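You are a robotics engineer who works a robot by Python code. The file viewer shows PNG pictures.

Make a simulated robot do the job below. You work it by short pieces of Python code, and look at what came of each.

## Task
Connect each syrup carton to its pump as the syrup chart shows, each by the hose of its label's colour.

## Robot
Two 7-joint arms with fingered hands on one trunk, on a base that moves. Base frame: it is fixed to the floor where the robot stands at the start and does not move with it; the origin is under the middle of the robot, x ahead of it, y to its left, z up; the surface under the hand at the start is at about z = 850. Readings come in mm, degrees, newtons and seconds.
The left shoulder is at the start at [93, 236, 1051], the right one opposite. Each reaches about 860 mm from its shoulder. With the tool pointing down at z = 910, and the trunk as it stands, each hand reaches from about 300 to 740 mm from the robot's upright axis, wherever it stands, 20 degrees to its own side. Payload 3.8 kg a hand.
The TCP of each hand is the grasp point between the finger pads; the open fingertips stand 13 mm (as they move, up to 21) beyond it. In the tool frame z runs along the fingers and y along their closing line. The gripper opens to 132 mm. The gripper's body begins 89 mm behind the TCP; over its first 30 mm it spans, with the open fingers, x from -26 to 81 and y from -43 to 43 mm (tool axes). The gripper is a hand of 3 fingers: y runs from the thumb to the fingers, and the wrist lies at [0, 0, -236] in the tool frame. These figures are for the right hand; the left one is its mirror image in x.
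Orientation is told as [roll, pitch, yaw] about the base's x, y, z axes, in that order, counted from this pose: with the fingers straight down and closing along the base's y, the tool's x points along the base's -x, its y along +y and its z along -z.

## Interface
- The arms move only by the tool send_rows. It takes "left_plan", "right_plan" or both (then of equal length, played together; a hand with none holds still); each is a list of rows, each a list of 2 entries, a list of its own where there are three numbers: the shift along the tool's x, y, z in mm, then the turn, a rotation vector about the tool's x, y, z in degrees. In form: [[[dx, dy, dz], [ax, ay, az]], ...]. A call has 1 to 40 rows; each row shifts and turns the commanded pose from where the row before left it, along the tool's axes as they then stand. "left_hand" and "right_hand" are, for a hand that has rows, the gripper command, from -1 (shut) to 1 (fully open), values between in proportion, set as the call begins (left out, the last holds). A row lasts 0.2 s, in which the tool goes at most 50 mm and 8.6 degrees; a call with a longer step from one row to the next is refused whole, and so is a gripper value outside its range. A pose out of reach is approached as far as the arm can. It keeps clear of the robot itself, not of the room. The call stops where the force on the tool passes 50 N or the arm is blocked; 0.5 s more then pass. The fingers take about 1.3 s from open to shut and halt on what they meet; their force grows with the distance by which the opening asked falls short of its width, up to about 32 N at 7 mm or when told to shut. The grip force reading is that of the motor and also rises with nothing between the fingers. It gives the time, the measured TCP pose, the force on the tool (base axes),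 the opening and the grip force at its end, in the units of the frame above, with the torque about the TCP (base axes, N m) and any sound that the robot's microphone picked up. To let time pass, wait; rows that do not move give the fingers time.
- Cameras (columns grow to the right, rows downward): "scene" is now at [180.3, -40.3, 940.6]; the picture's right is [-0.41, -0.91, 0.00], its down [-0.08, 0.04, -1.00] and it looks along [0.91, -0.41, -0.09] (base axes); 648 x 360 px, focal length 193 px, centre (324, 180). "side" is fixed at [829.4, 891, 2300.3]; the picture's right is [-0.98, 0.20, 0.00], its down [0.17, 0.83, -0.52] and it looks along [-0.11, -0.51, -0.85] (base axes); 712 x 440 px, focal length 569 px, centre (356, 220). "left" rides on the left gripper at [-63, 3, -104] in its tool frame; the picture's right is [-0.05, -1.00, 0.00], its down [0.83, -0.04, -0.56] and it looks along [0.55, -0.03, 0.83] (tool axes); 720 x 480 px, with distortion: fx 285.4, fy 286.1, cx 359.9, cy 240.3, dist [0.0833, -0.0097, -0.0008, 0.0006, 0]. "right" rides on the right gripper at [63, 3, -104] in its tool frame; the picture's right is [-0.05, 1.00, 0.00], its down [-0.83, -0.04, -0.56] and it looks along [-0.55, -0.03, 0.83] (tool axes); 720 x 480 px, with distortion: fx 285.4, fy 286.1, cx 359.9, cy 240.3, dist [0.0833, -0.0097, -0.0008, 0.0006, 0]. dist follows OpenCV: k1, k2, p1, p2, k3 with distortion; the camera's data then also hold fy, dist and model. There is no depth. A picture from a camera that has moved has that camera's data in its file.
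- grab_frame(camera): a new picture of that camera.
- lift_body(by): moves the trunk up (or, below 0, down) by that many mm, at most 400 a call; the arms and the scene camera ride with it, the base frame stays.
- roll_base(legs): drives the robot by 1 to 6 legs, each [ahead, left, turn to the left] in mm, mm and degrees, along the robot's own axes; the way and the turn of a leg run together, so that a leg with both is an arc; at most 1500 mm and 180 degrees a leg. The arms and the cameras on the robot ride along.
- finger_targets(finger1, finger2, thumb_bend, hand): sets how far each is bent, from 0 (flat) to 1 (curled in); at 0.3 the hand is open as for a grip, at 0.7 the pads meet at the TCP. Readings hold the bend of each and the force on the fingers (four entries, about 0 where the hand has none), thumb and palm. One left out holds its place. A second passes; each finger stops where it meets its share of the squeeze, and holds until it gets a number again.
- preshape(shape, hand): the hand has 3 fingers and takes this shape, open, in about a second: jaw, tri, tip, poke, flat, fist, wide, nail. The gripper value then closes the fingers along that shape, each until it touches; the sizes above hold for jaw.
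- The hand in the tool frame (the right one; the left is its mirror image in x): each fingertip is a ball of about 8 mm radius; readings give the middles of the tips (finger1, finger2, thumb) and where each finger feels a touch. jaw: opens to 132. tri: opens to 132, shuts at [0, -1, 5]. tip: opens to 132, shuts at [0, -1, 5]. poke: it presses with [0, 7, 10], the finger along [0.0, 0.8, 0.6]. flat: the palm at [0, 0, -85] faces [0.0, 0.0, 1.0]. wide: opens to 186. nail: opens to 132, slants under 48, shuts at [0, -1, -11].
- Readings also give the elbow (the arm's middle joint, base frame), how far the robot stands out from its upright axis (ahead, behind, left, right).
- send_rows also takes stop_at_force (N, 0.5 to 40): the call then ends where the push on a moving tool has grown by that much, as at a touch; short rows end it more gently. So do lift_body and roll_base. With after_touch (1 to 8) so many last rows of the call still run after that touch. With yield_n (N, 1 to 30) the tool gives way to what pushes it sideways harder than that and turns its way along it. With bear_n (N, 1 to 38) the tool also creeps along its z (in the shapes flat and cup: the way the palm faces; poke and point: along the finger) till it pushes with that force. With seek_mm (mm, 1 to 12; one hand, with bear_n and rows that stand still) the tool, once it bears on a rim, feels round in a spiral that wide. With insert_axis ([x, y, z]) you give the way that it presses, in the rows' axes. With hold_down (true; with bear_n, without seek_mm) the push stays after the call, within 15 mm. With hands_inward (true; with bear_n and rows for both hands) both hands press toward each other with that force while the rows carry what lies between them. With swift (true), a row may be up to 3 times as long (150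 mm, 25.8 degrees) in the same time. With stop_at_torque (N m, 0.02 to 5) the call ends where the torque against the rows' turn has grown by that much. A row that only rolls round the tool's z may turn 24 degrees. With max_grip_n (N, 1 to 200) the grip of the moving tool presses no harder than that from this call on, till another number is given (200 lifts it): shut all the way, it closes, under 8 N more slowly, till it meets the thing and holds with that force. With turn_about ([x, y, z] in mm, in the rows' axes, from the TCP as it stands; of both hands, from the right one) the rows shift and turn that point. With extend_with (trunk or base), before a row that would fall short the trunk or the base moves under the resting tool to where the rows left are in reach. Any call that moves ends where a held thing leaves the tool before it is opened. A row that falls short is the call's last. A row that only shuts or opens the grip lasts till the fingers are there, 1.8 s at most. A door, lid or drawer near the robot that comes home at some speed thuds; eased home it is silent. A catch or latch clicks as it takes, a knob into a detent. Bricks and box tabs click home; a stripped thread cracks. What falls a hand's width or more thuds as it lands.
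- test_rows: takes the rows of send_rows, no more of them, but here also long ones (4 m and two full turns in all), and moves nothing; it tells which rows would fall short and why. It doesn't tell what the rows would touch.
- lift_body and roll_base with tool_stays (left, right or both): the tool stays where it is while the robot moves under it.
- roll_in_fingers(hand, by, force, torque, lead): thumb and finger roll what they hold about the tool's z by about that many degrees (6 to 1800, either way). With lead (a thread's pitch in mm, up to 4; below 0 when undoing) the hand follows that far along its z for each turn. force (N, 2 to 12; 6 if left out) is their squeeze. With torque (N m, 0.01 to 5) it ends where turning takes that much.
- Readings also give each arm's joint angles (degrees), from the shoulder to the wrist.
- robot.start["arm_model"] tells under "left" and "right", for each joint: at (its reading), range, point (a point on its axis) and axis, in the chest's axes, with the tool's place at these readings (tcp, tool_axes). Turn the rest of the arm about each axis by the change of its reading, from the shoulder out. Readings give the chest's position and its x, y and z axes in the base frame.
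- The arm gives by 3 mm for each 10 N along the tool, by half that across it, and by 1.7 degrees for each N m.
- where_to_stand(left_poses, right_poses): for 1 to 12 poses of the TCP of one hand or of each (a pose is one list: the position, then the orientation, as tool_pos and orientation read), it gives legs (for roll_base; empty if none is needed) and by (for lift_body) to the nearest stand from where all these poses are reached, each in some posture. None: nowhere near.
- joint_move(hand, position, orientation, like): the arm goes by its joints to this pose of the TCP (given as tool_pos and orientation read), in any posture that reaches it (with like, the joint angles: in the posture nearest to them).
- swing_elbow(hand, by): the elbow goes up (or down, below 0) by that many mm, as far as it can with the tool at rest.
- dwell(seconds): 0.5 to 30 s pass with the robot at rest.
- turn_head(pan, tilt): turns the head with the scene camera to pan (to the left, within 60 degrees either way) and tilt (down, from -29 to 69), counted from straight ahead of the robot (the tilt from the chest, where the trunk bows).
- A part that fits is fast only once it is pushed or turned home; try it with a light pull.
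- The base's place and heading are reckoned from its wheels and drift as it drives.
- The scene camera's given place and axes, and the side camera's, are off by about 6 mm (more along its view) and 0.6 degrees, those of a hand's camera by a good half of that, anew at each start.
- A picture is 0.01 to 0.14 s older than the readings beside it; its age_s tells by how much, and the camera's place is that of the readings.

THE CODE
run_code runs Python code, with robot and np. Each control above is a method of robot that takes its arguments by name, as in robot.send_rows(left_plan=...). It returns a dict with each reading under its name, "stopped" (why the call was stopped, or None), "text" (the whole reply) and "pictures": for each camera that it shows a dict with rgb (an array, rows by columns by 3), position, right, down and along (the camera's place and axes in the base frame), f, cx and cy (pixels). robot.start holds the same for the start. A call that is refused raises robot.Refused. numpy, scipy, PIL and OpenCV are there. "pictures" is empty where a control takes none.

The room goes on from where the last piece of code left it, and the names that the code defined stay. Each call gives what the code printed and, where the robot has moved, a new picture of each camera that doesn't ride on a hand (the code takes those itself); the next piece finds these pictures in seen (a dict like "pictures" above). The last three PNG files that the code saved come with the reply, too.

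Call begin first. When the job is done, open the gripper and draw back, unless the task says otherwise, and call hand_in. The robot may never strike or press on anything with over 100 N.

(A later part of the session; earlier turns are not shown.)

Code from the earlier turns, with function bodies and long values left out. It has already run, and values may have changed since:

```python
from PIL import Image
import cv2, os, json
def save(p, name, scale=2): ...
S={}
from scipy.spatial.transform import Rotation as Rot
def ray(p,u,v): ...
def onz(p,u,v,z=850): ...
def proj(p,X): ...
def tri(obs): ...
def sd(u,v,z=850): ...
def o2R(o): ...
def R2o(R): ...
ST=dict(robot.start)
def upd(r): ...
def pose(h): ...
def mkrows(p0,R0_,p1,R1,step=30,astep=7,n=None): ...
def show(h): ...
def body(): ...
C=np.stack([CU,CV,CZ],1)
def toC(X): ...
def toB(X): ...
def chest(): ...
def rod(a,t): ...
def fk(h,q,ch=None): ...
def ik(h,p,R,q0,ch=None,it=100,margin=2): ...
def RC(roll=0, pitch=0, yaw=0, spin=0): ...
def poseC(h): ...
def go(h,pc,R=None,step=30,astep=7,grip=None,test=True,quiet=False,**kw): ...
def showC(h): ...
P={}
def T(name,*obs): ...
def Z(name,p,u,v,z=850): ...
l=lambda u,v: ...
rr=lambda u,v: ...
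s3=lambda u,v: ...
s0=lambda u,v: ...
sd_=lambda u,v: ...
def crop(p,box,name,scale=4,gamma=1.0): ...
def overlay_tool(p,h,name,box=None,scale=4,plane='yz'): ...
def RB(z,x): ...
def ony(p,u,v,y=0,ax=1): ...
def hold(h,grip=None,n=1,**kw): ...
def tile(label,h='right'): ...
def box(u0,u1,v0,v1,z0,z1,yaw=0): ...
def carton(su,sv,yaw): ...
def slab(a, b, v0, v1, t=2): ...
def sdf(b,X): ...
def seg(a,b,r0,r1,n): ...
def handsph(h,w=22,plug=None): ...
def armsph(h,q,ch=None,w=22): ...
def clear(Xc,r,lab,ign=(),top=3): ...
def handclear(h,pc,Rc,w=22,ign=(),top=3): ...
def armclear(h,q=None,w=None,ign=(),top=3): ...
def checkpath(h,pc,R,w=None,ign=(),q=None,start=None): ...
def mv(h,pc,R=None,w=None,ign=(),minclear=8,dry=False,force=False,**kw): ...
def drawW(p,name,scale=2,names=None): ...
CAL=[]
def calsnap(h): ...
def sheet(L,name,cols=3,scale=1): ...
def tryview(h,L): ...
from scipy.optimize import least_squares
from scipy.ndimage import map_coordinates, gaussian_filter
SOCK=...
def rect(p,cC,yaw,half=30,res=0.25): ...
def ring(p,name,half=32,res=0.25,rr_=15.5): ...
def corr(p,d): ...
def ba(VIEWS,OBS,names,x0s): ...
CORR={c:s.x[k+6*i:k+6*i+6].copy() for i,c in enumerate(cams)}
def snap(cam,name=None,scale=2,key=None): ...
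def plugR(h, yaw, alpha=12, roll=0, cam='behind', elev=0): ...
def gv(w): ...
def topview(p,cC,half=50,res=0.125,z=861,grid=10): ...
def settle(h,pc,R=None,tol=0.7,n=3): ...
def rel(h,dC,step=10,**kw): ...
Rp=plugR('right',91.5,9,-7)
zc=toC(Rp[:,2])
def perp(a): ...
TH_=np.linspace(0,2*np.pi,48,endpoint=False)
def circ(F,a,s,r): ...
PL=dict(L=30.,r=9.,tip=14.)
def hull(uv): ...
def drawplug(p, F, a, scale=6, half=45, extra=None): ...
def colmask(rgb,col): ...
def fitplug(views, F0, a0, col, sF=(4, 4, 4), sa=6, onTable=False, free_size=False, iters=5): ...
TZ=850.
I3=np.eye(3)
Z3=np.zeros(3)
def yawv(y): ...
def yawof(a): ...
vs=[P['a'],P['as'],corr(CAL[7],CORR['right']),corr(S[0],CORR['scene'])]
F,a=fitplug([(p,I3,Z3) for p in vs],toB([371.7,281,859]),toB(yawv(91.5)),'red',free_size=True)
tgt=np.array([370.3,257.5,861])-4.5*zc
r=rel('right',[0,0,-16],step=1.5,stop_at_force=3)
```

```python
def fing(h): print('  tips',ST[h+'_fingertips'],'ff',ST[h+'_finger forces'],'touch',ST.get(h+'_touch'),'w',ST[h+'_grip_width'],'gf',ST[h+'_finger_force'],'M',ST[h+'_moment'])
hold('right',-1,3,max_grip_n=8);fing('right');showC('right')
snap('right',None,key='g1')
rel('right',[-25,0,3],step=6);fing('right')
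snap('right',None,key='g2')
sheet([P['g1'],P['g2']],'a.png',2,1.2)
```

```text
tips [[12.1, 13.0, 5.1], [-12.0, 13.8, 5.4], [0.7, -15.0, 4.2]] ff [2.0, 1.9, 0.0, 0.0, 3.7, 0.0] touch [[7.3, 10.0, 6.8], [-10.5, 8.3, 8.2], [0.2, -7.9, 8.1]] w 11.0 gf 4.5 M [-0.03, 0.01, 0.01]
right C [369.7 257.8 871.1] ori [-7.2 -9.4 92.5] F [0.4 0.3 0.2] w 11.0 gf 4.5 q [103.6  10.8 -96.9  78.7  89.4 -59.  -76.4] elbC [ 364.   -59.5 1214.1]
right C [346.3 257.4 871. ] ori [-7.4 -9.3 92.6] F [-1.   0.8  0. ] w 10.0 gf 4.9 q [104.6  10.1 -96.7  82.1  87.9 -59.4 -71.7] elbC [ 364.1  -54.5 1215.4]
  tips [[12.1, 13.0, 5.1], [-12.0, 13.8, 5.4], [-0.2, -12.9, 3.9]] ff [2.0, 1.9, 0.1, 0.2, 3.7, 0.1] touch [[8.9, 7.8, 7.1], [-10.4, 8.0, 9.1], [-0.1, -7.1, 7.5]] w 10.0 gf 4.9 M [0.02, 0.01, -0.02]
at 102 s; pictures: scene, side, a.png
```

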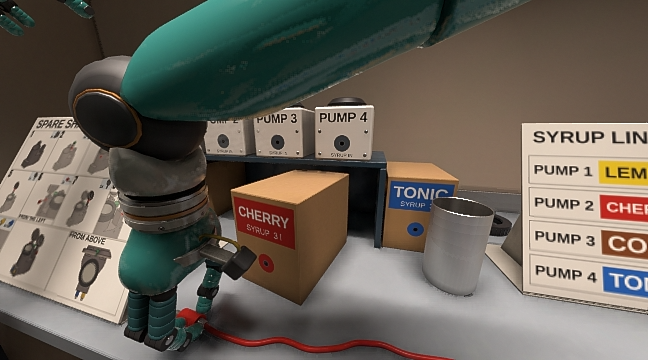

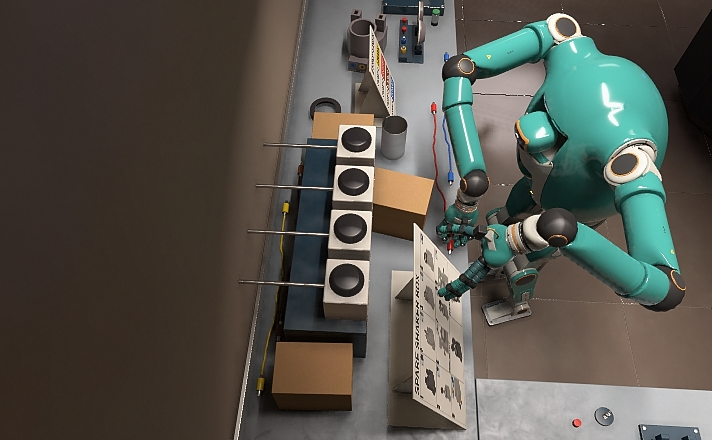

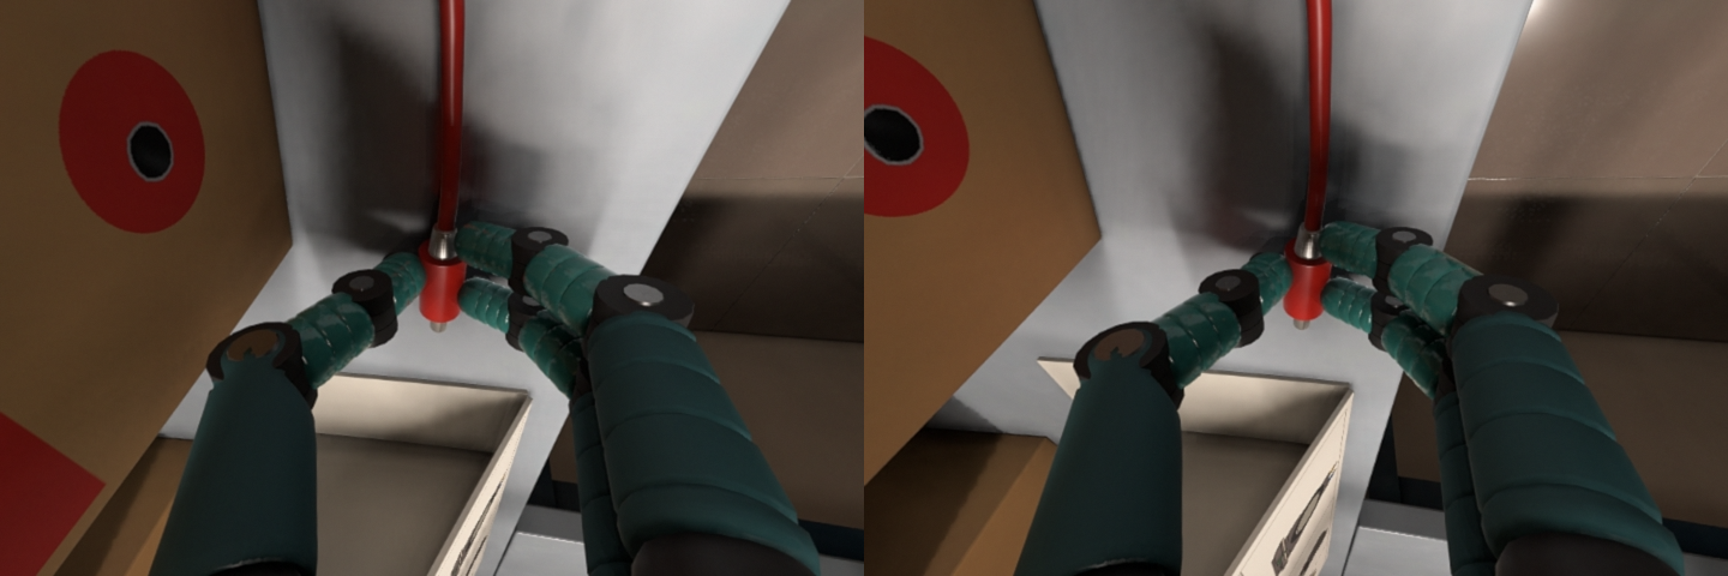

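```python
hold('right',gv(30),2)
rel('right',[0,0,14],step=7,quiet=True)
def locate(h,F0C,yaw0,col,name='a.png',extra=[]):
    robot.dwell(seconds=0.5)
    p=snap(h,None,key='loc')
    F,a=fitplug([(q,I3,Z3) for q in [p]+extra],toB(F0C),toB(yawv(yaw0)),col,onTable=True,sF=(10,10,10),sa=12,iters=6)
    Image.fromarray(np.hstack([drawplug(p,F,a),cv2.resize(p['rgb'],(840,560))])).save(name)
    print('plug front',toC(F),'yaw',round(yawof(toC(a)),1));return toC(F),yawof(toC(a))
TZ=851.;PL['r']=8.8
Rp=plugR('right',91.5,7,0);mv('right',[347,257,886],Rp,minclear=3)
Fc,yw=locate('right',[347,279.5,860],91.5,'red')
```

```text
check [(18.4, 'cherry', 'thumb', np.float64(1.0)), (18.8, 'counter', 'finger', np.float64(0.5)), (74.2, 'board', 'finger', np.float64(1.0))] 0.1 
right C [347.8 256.5 887.5] ori [ 0.1 -6.9 91.7] F [-0.7 -0.4  0.3] w 28.8 gf 0.0 q [102.9  10.1 -91.9  75.3  97.5 -65.2 -82.3] elbC [ 363.5  -58.5 1208.3]
fit n [49] rms 0.24 sd [0.1 0.2 0.2 0.4 0.2] L,r 29.99 8.36
plug front [346.5 280.9 859.9] yaw 89.0
at 106 s; pictures: scene, side, a.png
```

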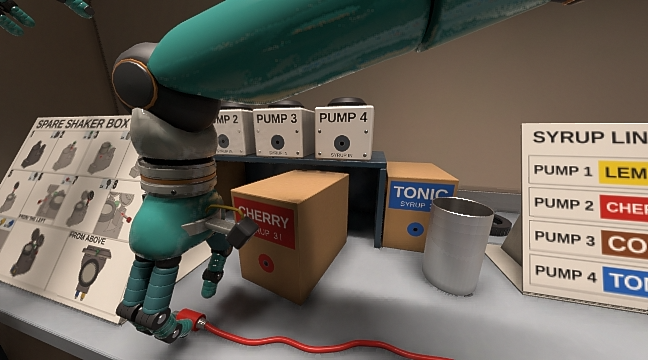

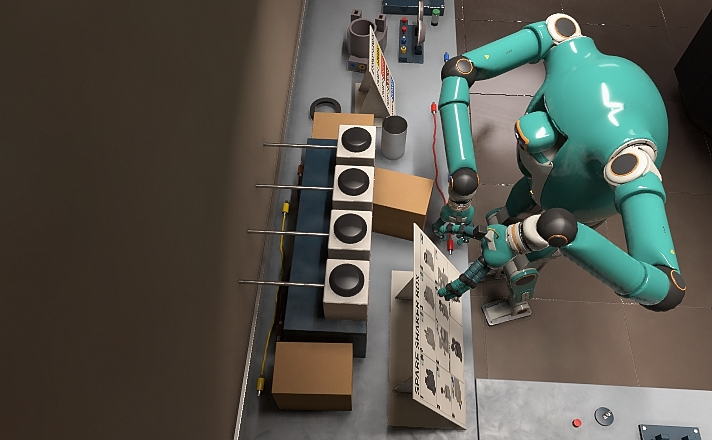

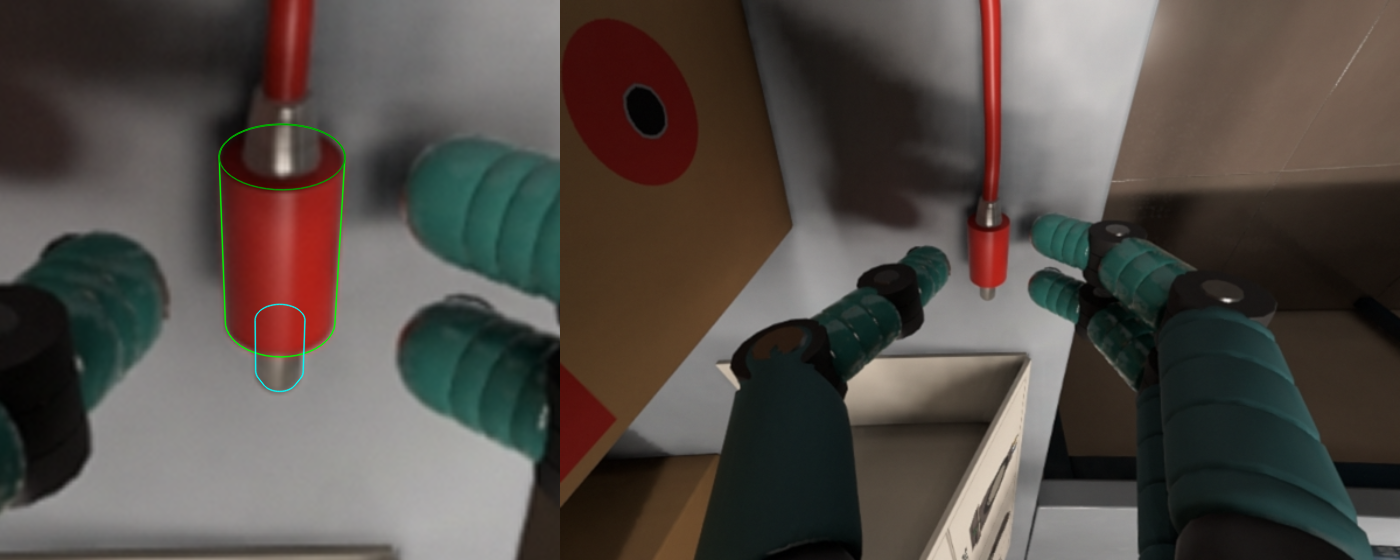

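```python
PL['r']=8.4
def grab(h,Fc,yw,alpha=7,roll=0,back=21,cam='behind',gn=25):
    Rp=plugR(h,yw,alpha,roll,cam);zc=toC(Rp[:,2])
    tgt=Fc-back*yawv(yw)-4.5*zc;tgt[2]=875
    go(h,tgt,Rp,test=False,step=8,stop_at_force=8,quiet=True)
    settle(h,tgt,Rp,n=2);showC(h)
    rel(h,[0,0,-15],step=1.5,stop_at_force=3.5);fing(h)
    hold(h,-1,3,max_grip_n=gn);showC(h);fing(h)
grab('right',Fc,yw)
snap('right',None,key='g1')
rel('right',[0,0,30],step=8);fing('right')
snap('right',None,key='g2')
sheet([P['g1'],P['g2']],'a.png',2,1.2)
```

```text
right C [345.6 259.2 874.4] ori [-0.4 -7.1 89.4] F [-0.4  0.2 -0.1] w 28.8 gf 0.1 q [102.6   8.9 -93.8  74.6  96.9 -63.2 -79.4] elbC [ 361.   -52.6 1202.9]
STOPPED: stopped in row 8 (right hand): the force on the tool changed by as much as was asked; the commanded pose now lies on the row's line, as far along as the tool got
right C [345.9 259.8 864.9] ori [-0.2 -7.1 89.4] F [0.7 0.3 2. ] w 28.4 gf 0.0 q [101.8   8.4 -94.2  74.2  96.2 -62.8 -79.4] elbC [ 356.4  -50.6 1202.3]
  tips [[12.1, 22.0, 4.6], [-12.1, 23.4, 4.8], [-0.2, -23.9, 3.5]] ff [1.5, 0.0, 0.0, 0.1, 0.0, 0.1] touch [[16.7, 21.9, 13.6], None, None] w 28.4 gf 0.0 M [0.0, 0.05, 0.04]
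right C [346.2 259.7 864.5] ori [-0.4 -7.  89.4] F [-0.5 -0.   0. ] w 12.0 gf 17.6 q [101.8   8.4 -94.2  74.2  96.1 -62.7 -79.3] elbC [ 360.1  -49.6 1200.6]
  tips [[11.6, 14.2, 4.8], [-11.6, 15.5, 4.1], [-0.5, -11.7, 2.6]] ff [9.0, 9.9, 0.1, 0.0, 17.2, 0.0] touch [[7.4, 11.8, 4.5], [-12.0, 10.1, 6.0], [-0.1, -5.7, 5.0]] w 12.0 gf 17.6 M [-0.04, 0.04, 0.03]
STOPPED: stopped in row 4 (right hand): the held thing left the tool; the commanded pose is now the measured one
right C [345.6 260.3 885.6] ori [-0.4 -7.1 89.4] F [-0.3 -0.6  0.1] w 0.1 gf 7.4 q [103.1   9.6 -92.5  75.4  96.8 -64.5 -79.1] elbC [ 361.8  -53.6 1210.7]
  tips [[11.7, 7.1, 5.4], [-11.7, 7.8, 5.2], [-0.2, -4.6, 4.4]] ff [0.1, 0.0, 0.1, 0.0, 0.1, 0.0] touch [[7.4, 11.8, 4.5], [-12.0, 10.1, 6.0], [-0.1, -5.7, 5.0]] w 0.1 gf 7.4 M [0.03, 0.02, -0.02]
at 113 s; pictures: scene, side, a.png
```

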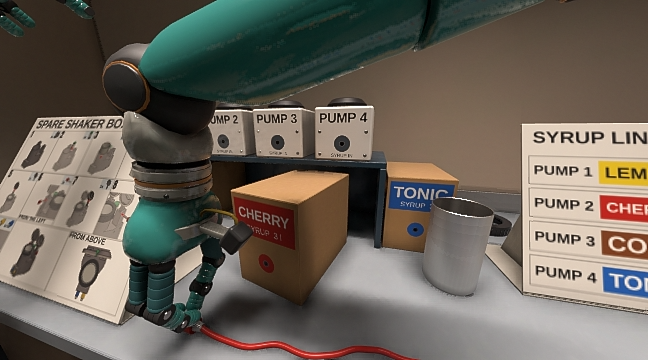

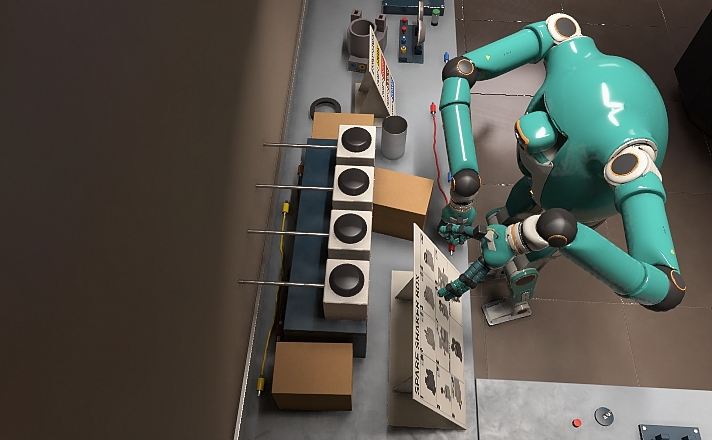

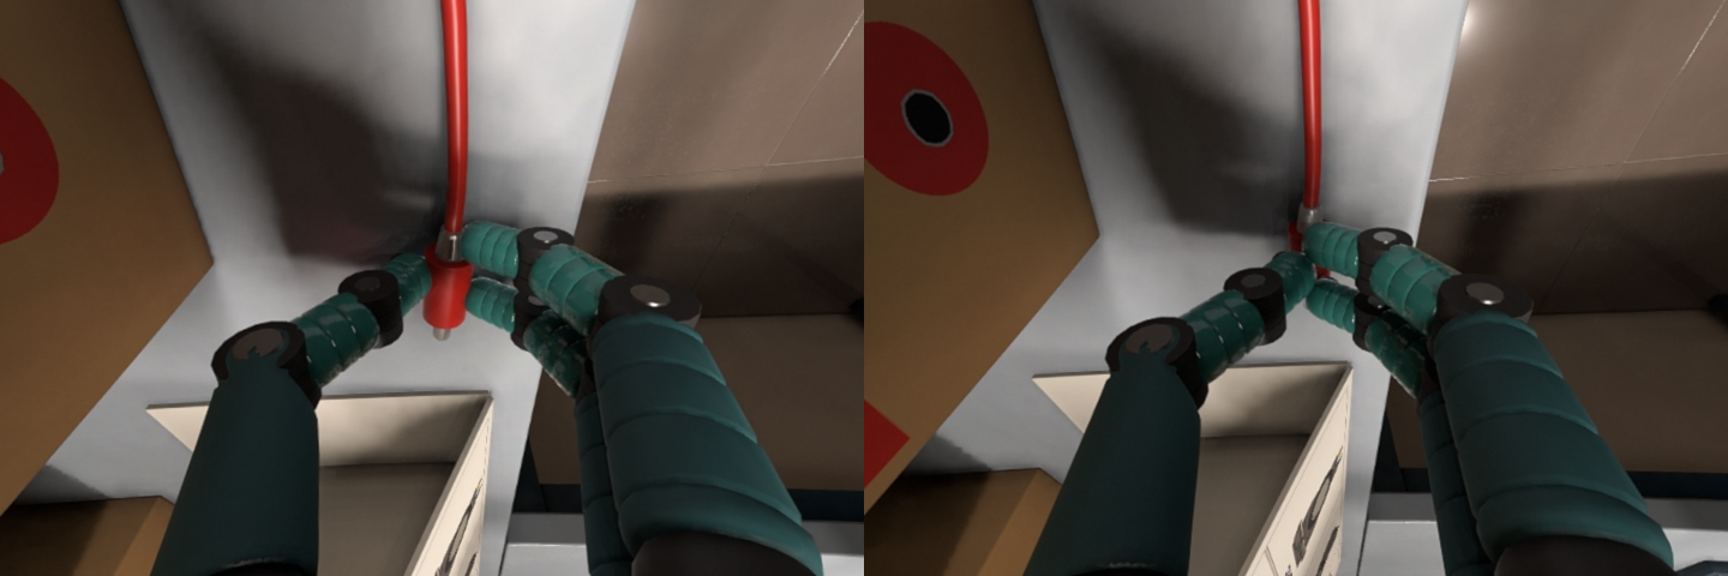

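```python
mv('right',[335,257,905],plugR('right',90,4,0),minclear=3)
mv('right',[290,257,925],minclear=3)
upd(robot.preshape(shape='nail',hand='right'))
hold('right',gv(30),2);fing('right')
mv('right',[335,257,890],minclear=3,w=60)
Fc,yw=locate('right',[346,280,859],89,'red')
```

```text
check [(30.6, 'counter', 'finger', np.float64(0.5)), (36.3, 'cherry', 'thumb', np.float64(0.5)), (71.7, 'board', 'finger', np.float64(0.5))] 0.3 
right C [335.6 255.2 903.8] ori [-0.2 -4.1 89.8] F [0.7 0.4 0. ] w 0.1 gf 25.2 q [105.2   8.9 -91.1  75.2  99.2 -68.9 -79.2] elbC [ 357.6  -46.1 1220.6]
  check [(46.5, 'counter', 'finger', np.float64(0.33)), (55.5, 'cherry', 'thumb', np.float64(0.33)), (80.2, 'board', 'finger', np.float64(0.33))] 0.0 
right C [286.6 257.  924.5] ori [-0.3 -4.1 89.9] F [0.6 0.4 0.4] w 0.1 gf 24.5 q [109.2   8.4 -89.8  82.5  99.8 -69.1 -70.7] elbC [ 349.9  -41.5 1242.3]
  tips [[12.2, 23.0, -11.9], [-12.5, 23.4, -11.4], [0.0, -24.6, -11.6]] ff [0.0, 0.0, 0.0, 0.0, 0.0, 0.0] touch [[7.4, 11.8, 4.5], [-12.0, 10.1, 6.0], [-0.1, -5.7, 5.0]] w 31.4 gf 0.0 M [-0.03, -0.03, -0.01]
  check [(23.2, 'cherry', 'thumb', np.float64(1.0)), (25.6, 'counter', 'finger', np.float64(1.0)), (80.2, 'board', 'finger', np.float64(1.0))] 0.0 
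right C [336.7 256.8 894.7] ori [-0.1 -4.1 89.8] F [-0.3  0.7  0.7] w 31.2 gf 0.0 q [104.2   8.5 -91.3  74.7  98.3 -68.6 -79.4] elbC [ 357.2  -47.4 1214.8]
fit n [49] rms 0.19 sd [0.1 0.2 0.2 0.4 0.2] L,r 29.99 8.31
plug front [343.3 283.3 860. ] yaw 88.6
at 119 s; pictures: scene, side, a.png
```

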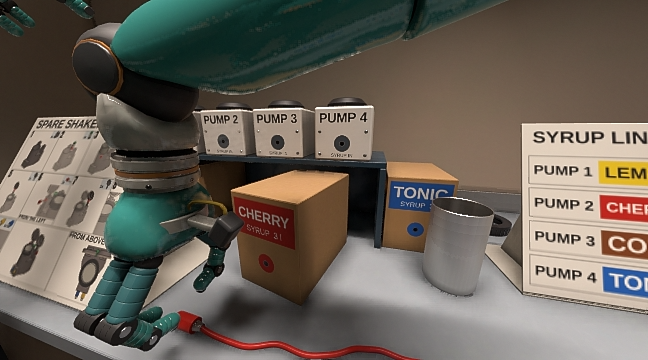

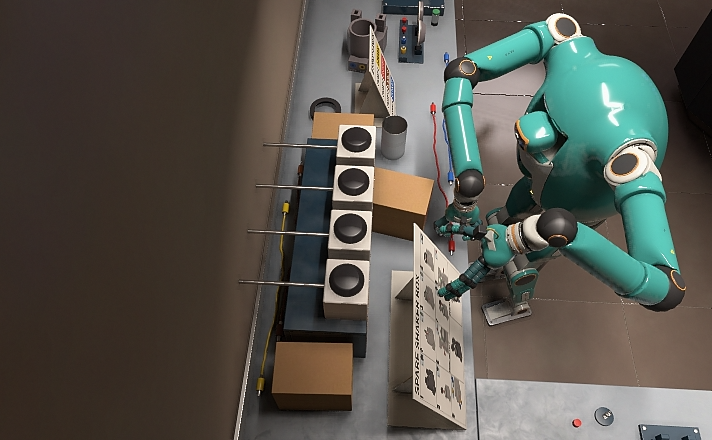

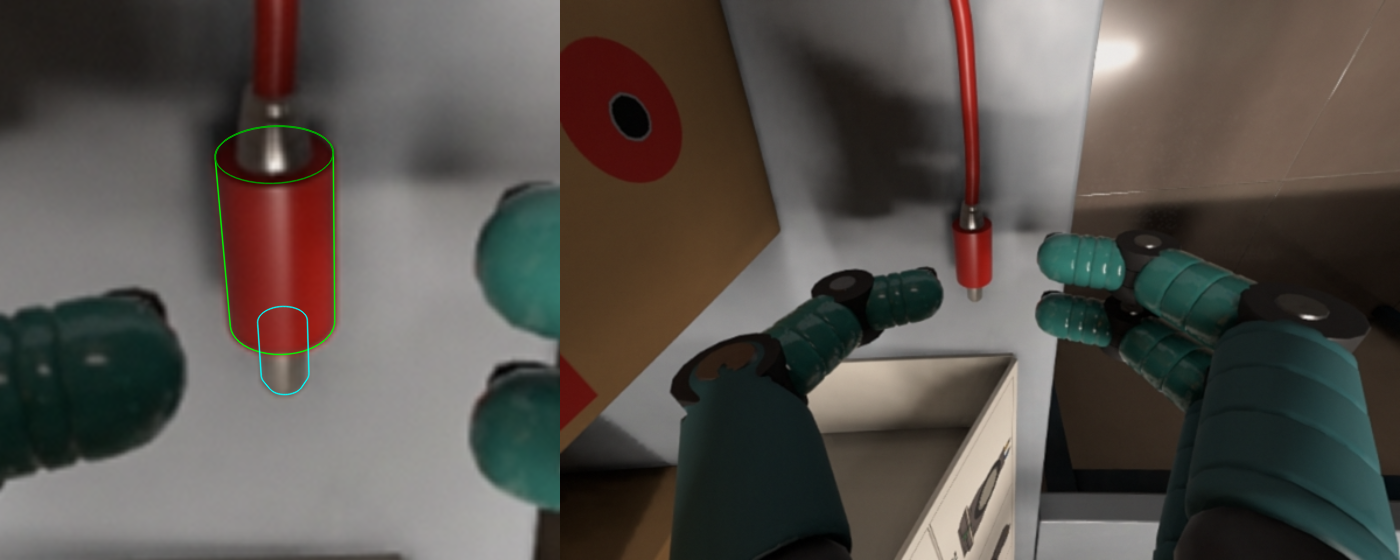

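```python
TZ=849.7
def grabnail(h,Fc,yw,alpha=4,roll=0,back=20,cam='behind',gn=5):
    Rp=plugR(h,yw,alpha,roll,cam);zc=toC(Rp[:,2])
    tgt=Fc-back*yawv(yw)+11.5*zc;tgt[2]=857
    go(h,tgt,Rp,test=False,step=8,stop_at_force=8,quiet=True)
    settle(h,tgt,Rp,n=2);showC(h)
    rel(h,[0,0,-14],step=1.5,stop_at_force=3);fing(h)
    hold(h,-1,8,max_grip_n=gn,bear_n=3);showC(h);fing(h)
grabnail('right',Fc+[0,-0.7,0],yw)
snap('right',None,key='g1')
rel('right',[0,0,30],step=8);fing('right')
snap('right',None,key='g2')
sheet([P['g1'],P['g2']],'a.png',2,1.2)
```

```text
right C [342.8 263.8 855.9] ori [-0.1 -4.2 88.2] F [-0.5  0.2  0.4] w 31.2 gf 0.0 q [101.1   4.8 -94.   68.9  97.  -66.1 -80.3] elbC [ 348.8  -36.9 1189.6]
STOPPED: stopped in row 9 (right hand): the force on the tool changed by as much as was asked; the commanded pose now lies on the row's line, as far along as the tool got
right C [343.1 264.9 846.8] ori [-0.1 -4.1 88.2] F [ 0.2 -0.7  1.7] w 30.6 gf 0.1 q [100.1   4.1 -94.3  67.8  96.5 -65.8 -80.8] elbC [ 347.9  -33.9 1183.8]
  tips [[12.3, 22.7, -10.8], [-12.5, 23.4, -11.4], [-0.1, -24.3, -12.3]] ff [1.8, 0.1, 0.0, 0.0, 0.1, 0.0] touch [[16.1, 17.9, -2.7], None, None] w 30.6 gf 0.1 M [-0.02, 0.03, 0.01]
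right C [344.2 264.8 845.9] ori [-0.2 -4.2 88.2] F [ 0.  -0.4  3. ] w 14.1 gf 5.1 q [100.    3.9 -94.3  67.5  96.3 -65.7 -80.8] elbC [ 351.2  -33.3 1183.5]
  tips [[12.2, 13.1, -11.7], [-11.8, 14.3, -10.8], [0.4, -17.0, -12.4]] ff [4.1, 2.2, 0.0, 0.0, 5.1, 0.1] touch [[10.2, 9.8, -8.8], [-10.7, 7.3, -12.9], [-0.2, -10.1, -10.5]] w 14.1 gf 5.1 M [-0.03, -0.01, 0.0]
right C [343.4 265.6 875.6] ori [-0.2 -4.2 88.2] F [-0.1  0.7 -0.4] w 13.7 gf 3.2 q [102.2   5.9 -92.   69.9  97.3 -68.1 -80.2] elbC [ 353.2  -38.8 1197.1]
  tips [[11.8, 13.3, -11.1], [-11.8, 14.3, -10.8], [0.6, -18.4, -11.6]] ff [1.8, 1.7, 0.1, 0.0, 3.5, 0.0] touch [[9.0, 7.5, -11.8], [-10.7, 6.8, -11.8], [0.4, -9.7, -11.5]] w 13.7 gf 3.2 M [0.03, 0.01, 0.01]
at 129 s; pictures: scene, side, a.png
```

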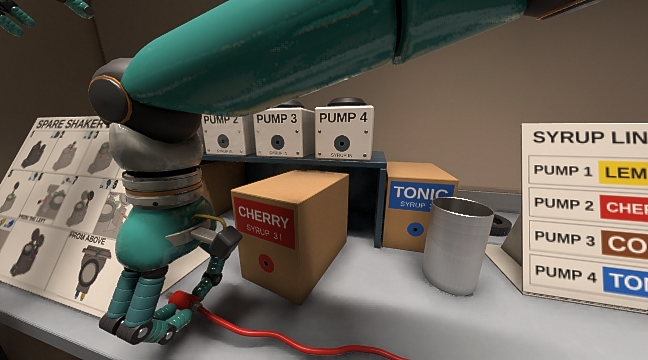

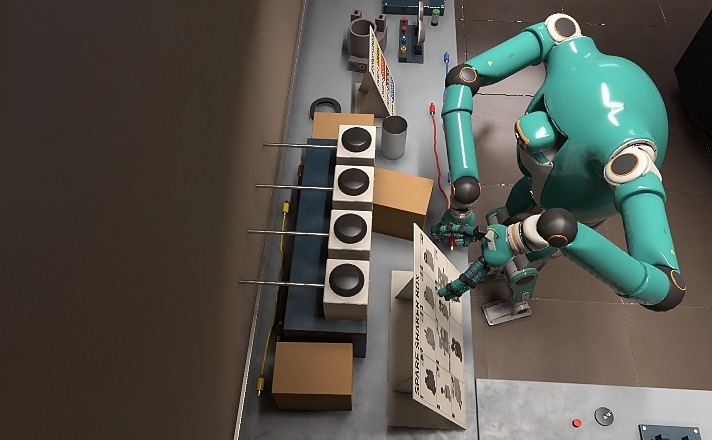

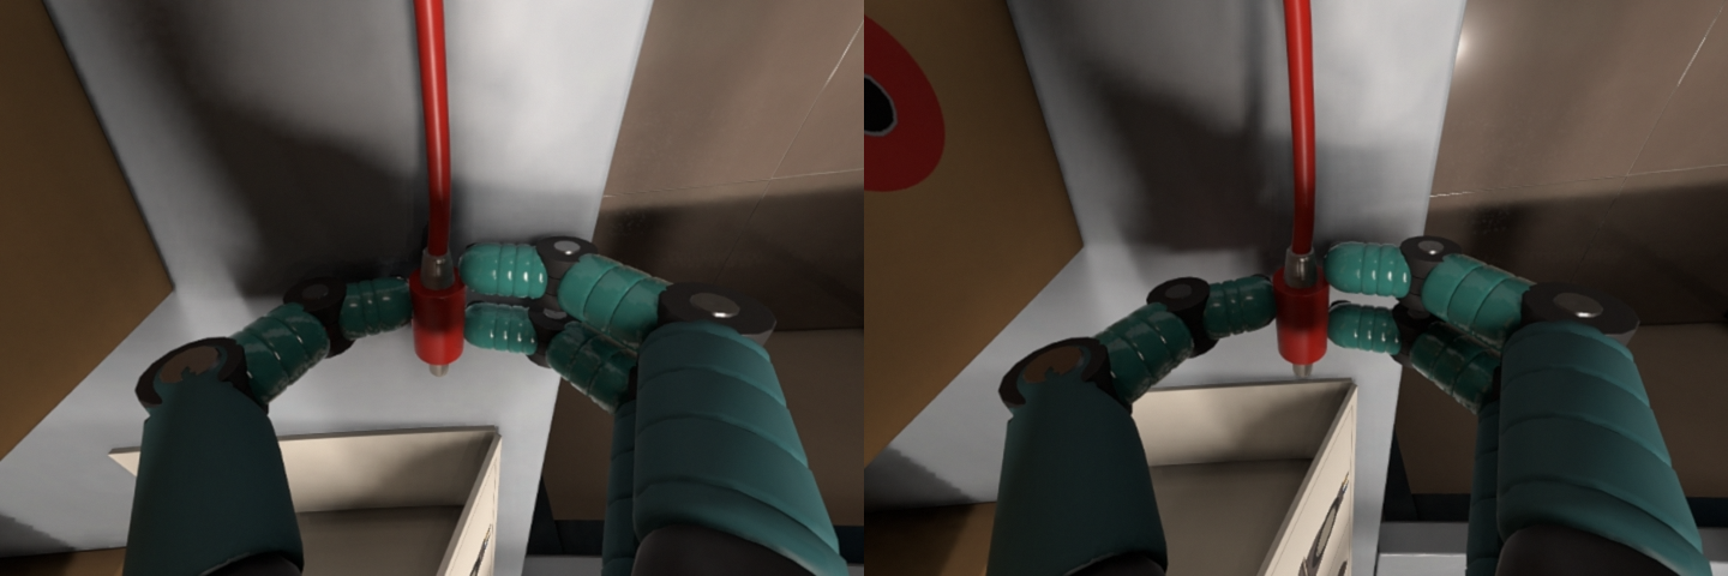

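```python
for gn in(10,16,22):
    hold('right',-1,3,max_grip_n=gn);fing('right')
hold('right',None,10);fing('right')
def inhand(h,col,F0=None,a0=None,others=('scene',),name='a.png',sF=(3,3,3),sa=6):
    robot.dwell(seconds=0.5);r=upd(robot.dwell(seconds=0.5))
    t,R=pose(h);ps=[snap(h)]+[snap(c) for c in others]
    if F0 is None:F0,a0=HELD[h]
    F,a=fitplug([(p,R,t) for p in ps],np.array(F0,float),np.array(a0,float)/np.linalg.norm(a0),col,sF=sF,sa=sa)
    ims=[drawplug(p,R@F+t,R@a) for p in ps]+[cv2.resize(ps[0]['rgb'],(840,560))]*(len(ps)<2)
    if name:Image.fromarray(np.hstack(ims)).save(name)
    with np.printoptions(precision=3):print('in hand F',F,'a',a)
    HELD[h]=(F,a);return ps
HELD={}
ps=inhand('right','red',[-20,-1,-11],[-1,0,0.07])
```

```text
tips [[11.8, 13.3, -11.1], [-12.1, 12.5, -11.3], [0.8, -16.8, -11.8]] ff [2.7, 3.3, 0.0, 0.1, 6.1, 0.0] touch [[8.6, 8.0, -12.2], [-10.6, 7.0, -12.3], [0.3, -9.4, -11.0]] w 12.9 gf 7.1 M [0.0, -0.04, -0.01]
  tips [[11.8, 13.3, -11.1], [-12.1, 12.5, -11.3], [0.8, -16.8, -11.8]] ff [4.6, 5.2, 0.1, 0.0, 10.1, 0.0] touch [[8.3, 8.1, -11.7], [-11.2, 7.6, -12.2], [0.5, -9.9, -10.4]] w 11.7 gf 11.4 M [-0.01, -0.01, 0.03]
  tips [[11.6, 12.4, -10.7], [-11.6, 11.8, -10.5], [-0.5, -16.4, -12.4]] ff [6.0, 6.7, 0.1, 0.0, 13.4, 0.1] touch [[8.3, 8.1, -10.7], [-10.3, 7.6, -12.2], [0.0, -10.3, -11.3]] w 11.4 gf 15.5 M [-0.03, -0.02, -0.01]
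  tips [[11.6, 12.4, -10.7], [-11.6, 11.8, -10.5], [-0.5, -16.4, -12.4]] ff [6.1, 6.7, 0.0, 0.0, 13.4, 0.0] touch [[7.6, 7.8, -10.7], [-11.2, 7.0, -12.8], [0.3, -10.2, -10.3]] w 11.4 gf 15.5 M [0.01, -0.01, 0.01]
fit n [27, 24] rms 0.33 sd [0.3 0.1 0.3 0.5 1.6] L,r 30.01 8.39
in hand F [-19.512  -2.941 -11.19 ] a [-0.999 -0.043  0.025]
at 134 s; pictures: scene, side, a.png
```

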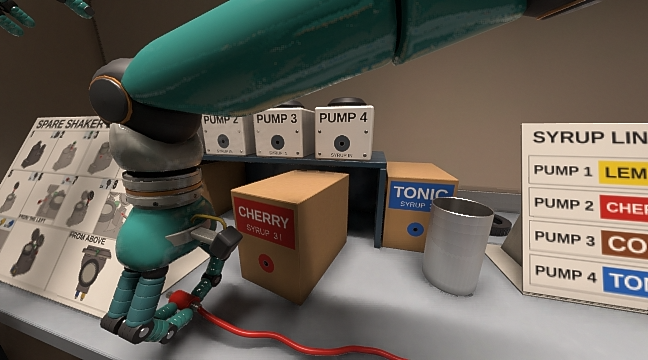

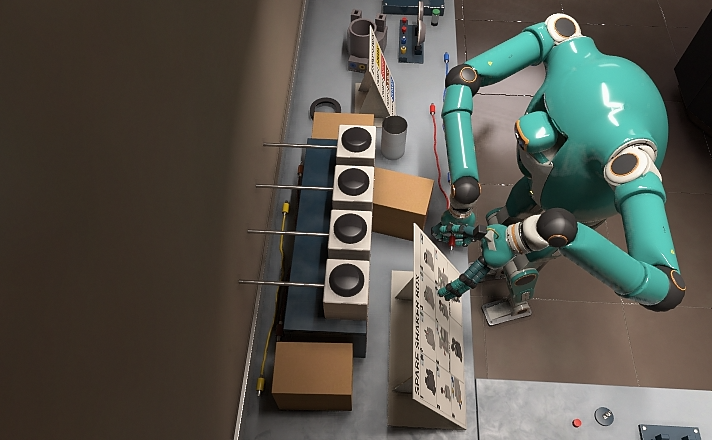

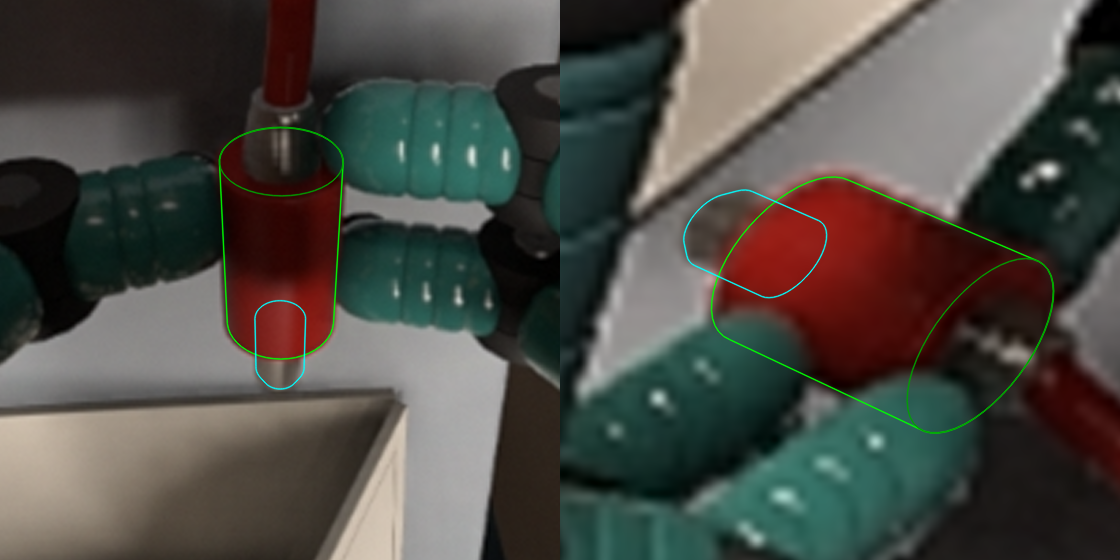

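```python
_hs0=handsph
SHAPE={'left':'jaw','right':'nail'}
def handsph(h,w=22,plug=None):
    s,lab=_hs0(h,w)
    if w!='flat' and ST[h+'_shape']=='nail' and w<48 or (SHAPE.get('force')=='nail' and w!='flat'):
        keep=[i for i,l in enumerate(lab) if l not in('finger','thumb')];L=[];lb=[]
        t=w/2+8;kf=np.interp(w,[12,21,36,48],[54,57,62,65]);kt=np.interp(w,[12,21,36,48],[56,60,65,68]);j=t+23
        for x in(-12.5,12.5):
            A=seg([x,30,-95],[x,kf,-55],12,11,4)+seg([x,(kf+j)/2,-37],[x,j,-18],10,10,2)+seg([x,t+11,-14],[x,t,-11.5],8.5,8.5,2);L+=A;lb+=['finger']*len(A)
        A=seg([0,-28,-92],[0,-kt,-46],15,12,4)+seg([0,-(kt+j)/2,-30],[0,-j-1,-15],11,11,2)+seg([0,-t-12,-13],[0,-t,-11.5],8.5,8.5,2);L+=A;lb+=['thumb']*len(A)
        s=np.r_[np.array(L),s[keep]];lab=lb+[lab[i] for i in keep]
    return s,lab
def inspose(h,name,gap,roll=0,pitch=0,dv=0,dz=0):
    # tool pose (counter pos, base R) that puts the plug's front face `gap` mm before the socket; pitch>0 = tip up
    F,a=HELD[h];c,yw=SOCK[name];d=yawv(yw);lft=np.cross([0,0,1],d)
    dp=np.cos(np.radians(pitch))*d+np.sin(np.radians(pitch))*np.array([0,0,1.]);up=np.cross(dp,lft)
    dn=-np.cos(np.radians(roll))*up+np.sin(np.radians(roll))*lft
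    zt=np.array([0,0,1.])-a*a[2];zt/=np.linalg.norm(zt)
    Rc=np.stack([dp,dn,np.cross(dp,dn)],1)@np.stack([a,zt,np.cross(a,zt)],1).T
    tip=np.array(c)+d*(14-gap)+lft*dv+np.array([0,0,dz])
    return tip-Rc@(F+14*a),C@Rc
HELD['right']=(np.array([-19.5,-2.9,-11.0]),np.array([-0.998,-0.043,0.04])/np.linalg.norm([-0.998,-0.043,0.04]))
pc,R=inspose('right','cherry',45);print(pc,R2o(C.T@R))
for g in(14,7,3,0): a_,b_=inspose('right','cherry',g);print(g,handclear('right',a_,C.T@b_,12))
mv('right',[335,215,895],plugR('right',50,4),step=15,astep=5,minclear=5)
mv('right',pc,R,step=15,astep=5)
pc,R=inspose('right','cherry',26);mv('right',pc,R,step=8);settle('right',pc,R)
ps=inhand('right','red')
save(ps[0],'r.png',2)
```

```text
[358.1 215.8 887.5] [-0.1 -2.3 -9. ]
14 [(8.8, 'cherry', 'palm'), (40.0, 'counter', 'finger'), (75.0, 'board', 'finger')]
7 [(1.8, 'cherry', 'palm'), (40.0, 'counter', 'finger'), (77.1, 'board', 'finger')]
3 [(-2.2, 'cherry', 'palm'), (40.0, 'counter', 'finger'), (78.4, 'board', 'finger')]
0 [(-5.2, 'cherry', 'palm'), (40.0, 'counter', 'finger'), (79.5, 'board', 'finger')]
  check [(20.0, 'cherry', 'thumb', np.float64(0.22)), (29.7, 'counter', 'finger', np.float64(0.11)), (69.9, 'board', 'finger', np.float64(0.11))] 0.0 
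right C [335.4 213.8 895.1] ori [ 0.1 -4.  50.4] F [-1.  -0.8  0.1] w 11.4 gf 15.5 q [105.8  14.8 -94.4  86.7  95.9 -66.6 -33.6] elbC [ 371.9  -78.  1236. ]
  check [(26.6, 'cherry', 'thumb', np.float64(0.07)), (40.0, 'counter', 'finger', np.float64(1.0)), (69.8, 'board', 'finger', np.float64(1.0))] 0.2 
right C [358.5 215.3 889.2] ori [-0.3 -2.3 -9.3] F [0.5 0.6 0.5] w 11.0 gf 15.9 q [107.4  11.8 -97.7  78.3 101.8 -67.7  19.1] elbC [ 363.7  -59.7 1235.1]
  check [(20.9, 'cherry', 'palm', np.float64(1.0)), (39.9, 'counter', 'finger', np.float64(1.0)), (71.0, 'board', 'finger', np.float64(0.5))] 0.2 
right C [375.3 212.4 886. ] ori [-0.3 -2.2 -9.3] F [ 0.5 -0.2 -0.1] w 10.6 gf 15.2 q [106.4  12.6 -97.6  76.2 101.8 -68.2  16.2] elbC [ 365.7  -62.6 1228.3]
fit n [28, 17] rms 0.49 sd [0.4 0.1 0.4 0.6 1.7] L,r 30.0 8.45
in hand F [-20.716  -2.381 -10.013] a [-0.996 -0.082  0.031]
at 143 s; pictures: scene, side, a.png, r.png
```

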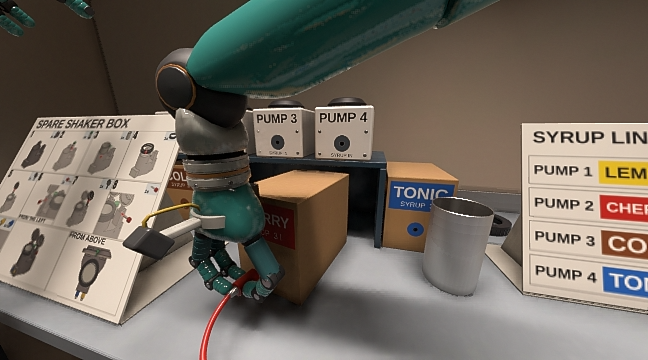

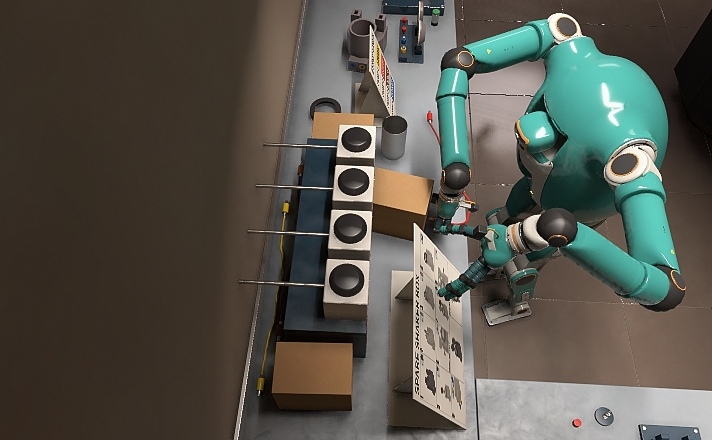

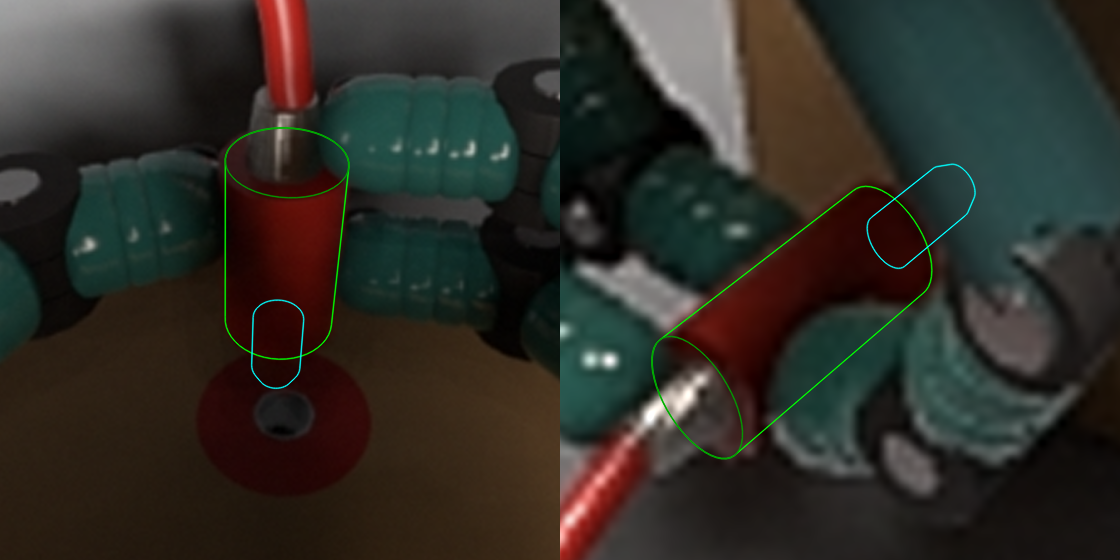

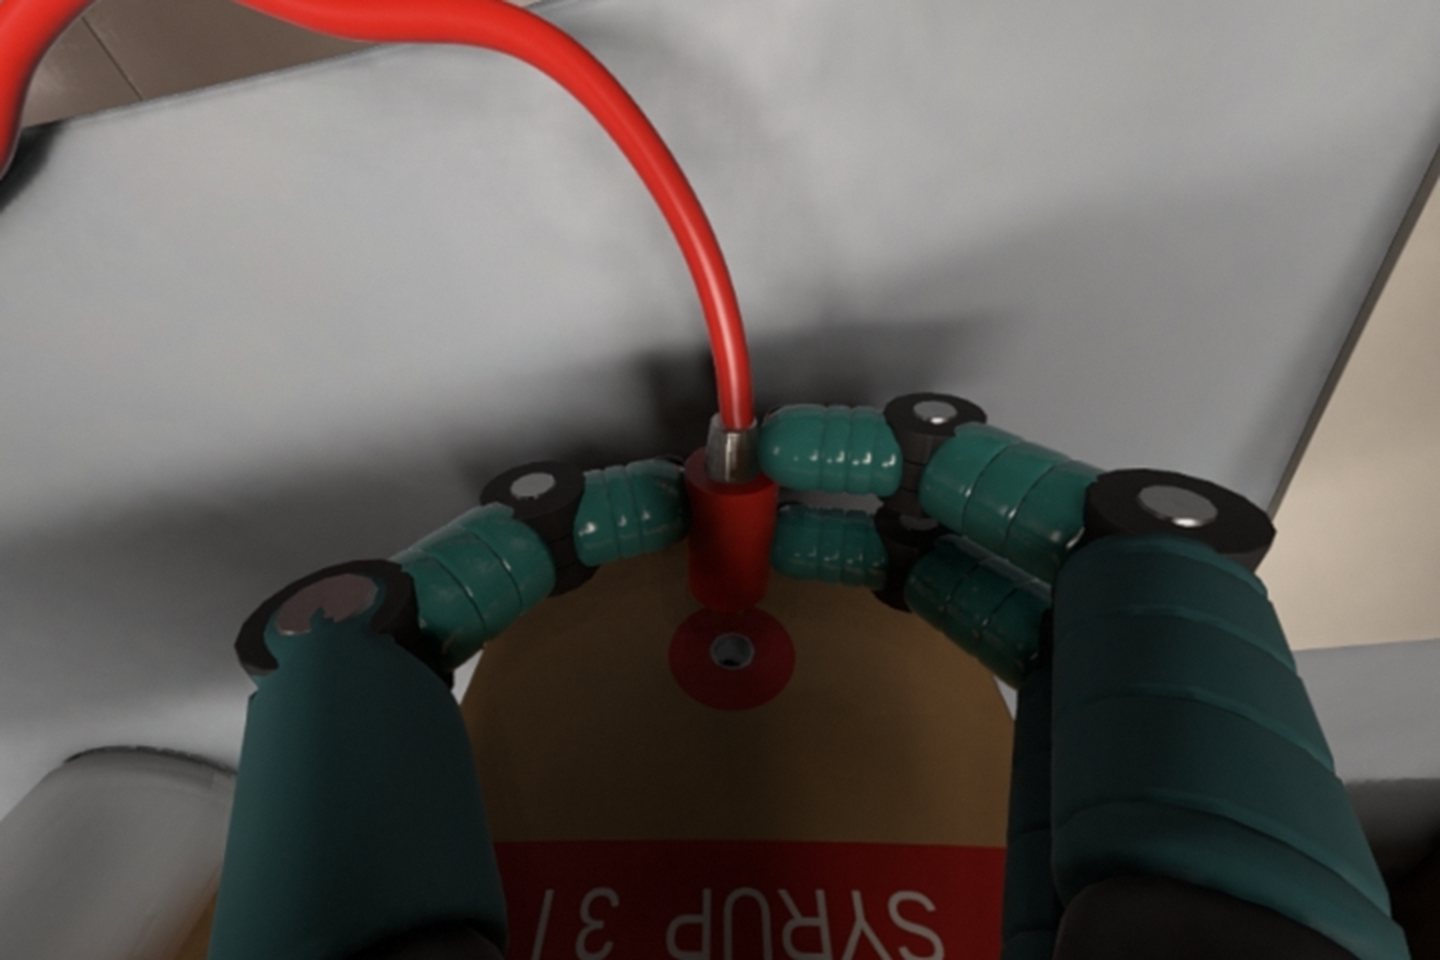

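```python
def aim(h,name,p=None,out='b.png',gamma=0.55):
    if p is None:p=snap(h)
    q=dict(p);q['rgb']=((p['rgb']/255.)**gamma*255).astype(np.uint8)
    g=ring(q,name,rr_=15.2)
    t,R=poseC(h);F,a=HELD[h];Fc=R@F+t;ac=R@a;c,yw=SOCK[name];d=yawv(yw);lft=np.cross([0,0,1],d)
    tip=Fc+14*ac;e=g['X']-tip
    print(f"ring X {g['X']} r {g['r']:.2f} inl {g['inl']:.2f}; socket-tip: along {e@d:.1f} left {e@lft:.1f} up {e[2]:.1f}; plug yaw err {yawof(ac)-yw:.1f} pitch {np.degrees(np.arcsin(ac[2])):.1f}")
    im=drawplug(q,toB(Fc),toB(ac),extra=[toB(circ(tip+d*(e@d),d,0,4))])
    if out:Image.fromarray(np.hstack([im,cv2.resize(g['im'],(560,560))])).save(out)
    return e@d,e@lft,e[2]
aim('right','cherry',ps[0])
```

```text
ring X [420.6 201.1 898.1] r 15.14 inl 0.93; socket-tip: along 10.1 left 1.4 up -0.2; plug yaw err -2.5 pitch 0.6
at 143 s; pictures: b.png
```

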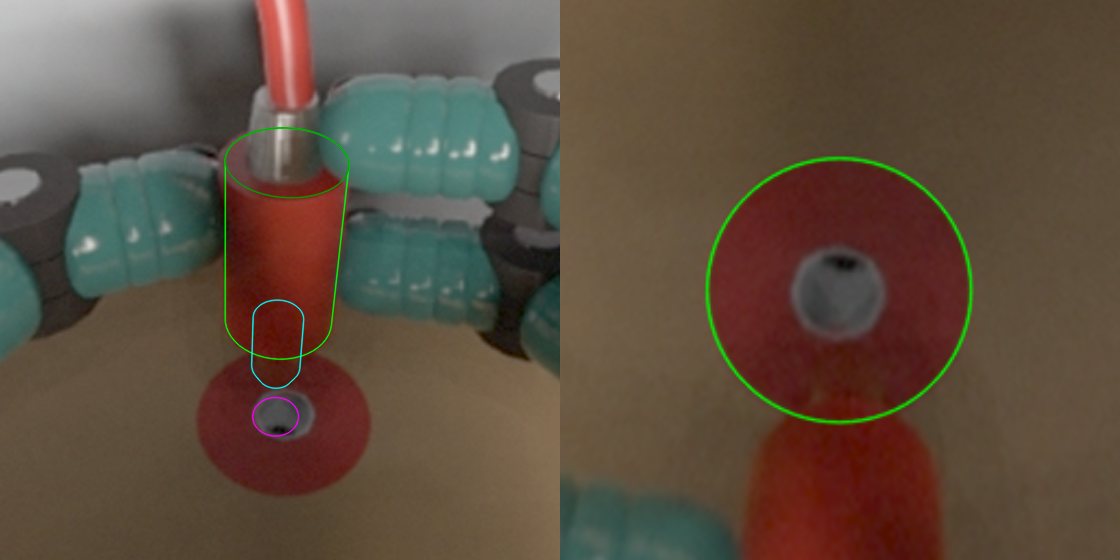

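```python
def nudge(h,dC=(0,0,0),rotC=(0,0,0),about=None,step=2,astep=2,**kw):
    p,R=poseC(h);dC=np.array(dC,float);rv=np.array(rotC,float)
    Rn=Rot.from_rotvec(rv,degrees=True).as_matrix()@R
    pn=p+dC+((R-Rn)@about if about is not None else 0)
    return go(h,pn,C@Rn,step=step,astep=astep,test=False,**kw)
def tipT(h): F,a=HELD[h];return F+14*a
def gapnow(h,name):
    t,R=poseC(h);F,a=HELD[h];c,yw=SOCK[name];d=yawv(yw);e=np.array(c)-(R@F+t);f=toC(ST[h+'_wrist_force']);lft=np.cross([0,0,1],d)
    snd=[l for l in ST['text'].split('\n') if 'sound' in l or 'heard' in l or 'click' in l]
    print(f"  gap {e@d:.1f} left {e@lft:.1f} up {e[2]:.1f} | F along {f@d:.1f} left {f@lft:.1f} up {f[2]:.1f} | w {ST[h+'_grip_width']} gf {ST[h+'_finger_force']}",snd)
    return e@d
d=yawv(SOCK['cherry'][1]);lft=np.cross([0,0,1],d)
nudge('right',1.4*lft+5*d,[0,0,2.3],about=tipT('right'),quiet=True)
hold('right',None,2);gapnow('right','cherry')
aim('right','cherry')
nudge('right',14*d,step=1,stop_at_force=4,quiet=True);gapnow('right','cherry');fing('right')
aim('right','cherry',out='c.png')
```

```text
gap 19.8 left -0.4 up 1.2 | F along 0.2 left 0.7 up -0.7 | w 10.6 gf 15.3 []
ring X [420.5 200.6 899.3] r 15.06 inl 0.85; socket-tip: along 5.8 left -0.8 up 1.2; plug yaw err -0.1 pitch 0.5
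STOPPED: stopped in row 7 (right hand): the force on the tool changed by as much as was asked; the commanded pose now lies on the row's line, as far along as the tool got
  gap 17.1 left -2.6 up 2.5 | F along -1.7 left 0.1 up -0.2 | w 9.9 gf 22.3 []
  tips [[12.2, 12.6, -12.6], [-11.7, 11.6, -10.6], [-0.5, -16.4, -12.4]] ff [8.4, 10.7, 0.0, 0.1, 19.1, 0.1] touch [[6.7, 9.2, -11.7], [-11.2, 7.3, -11.2], [-0.7, -10.5, -11.4]] w 9.9 gf 22.3 M [-0.04, -0.02, 0.02]
ring X [420.4 200.  899.4] r 14.99 inl 0.88; socket-tip: along 3.1 left -3.6 up 2.6; plug yaw err -0.1 pitch 0.5
at 146 s; pictures: scene, side, b.png, c.png
```

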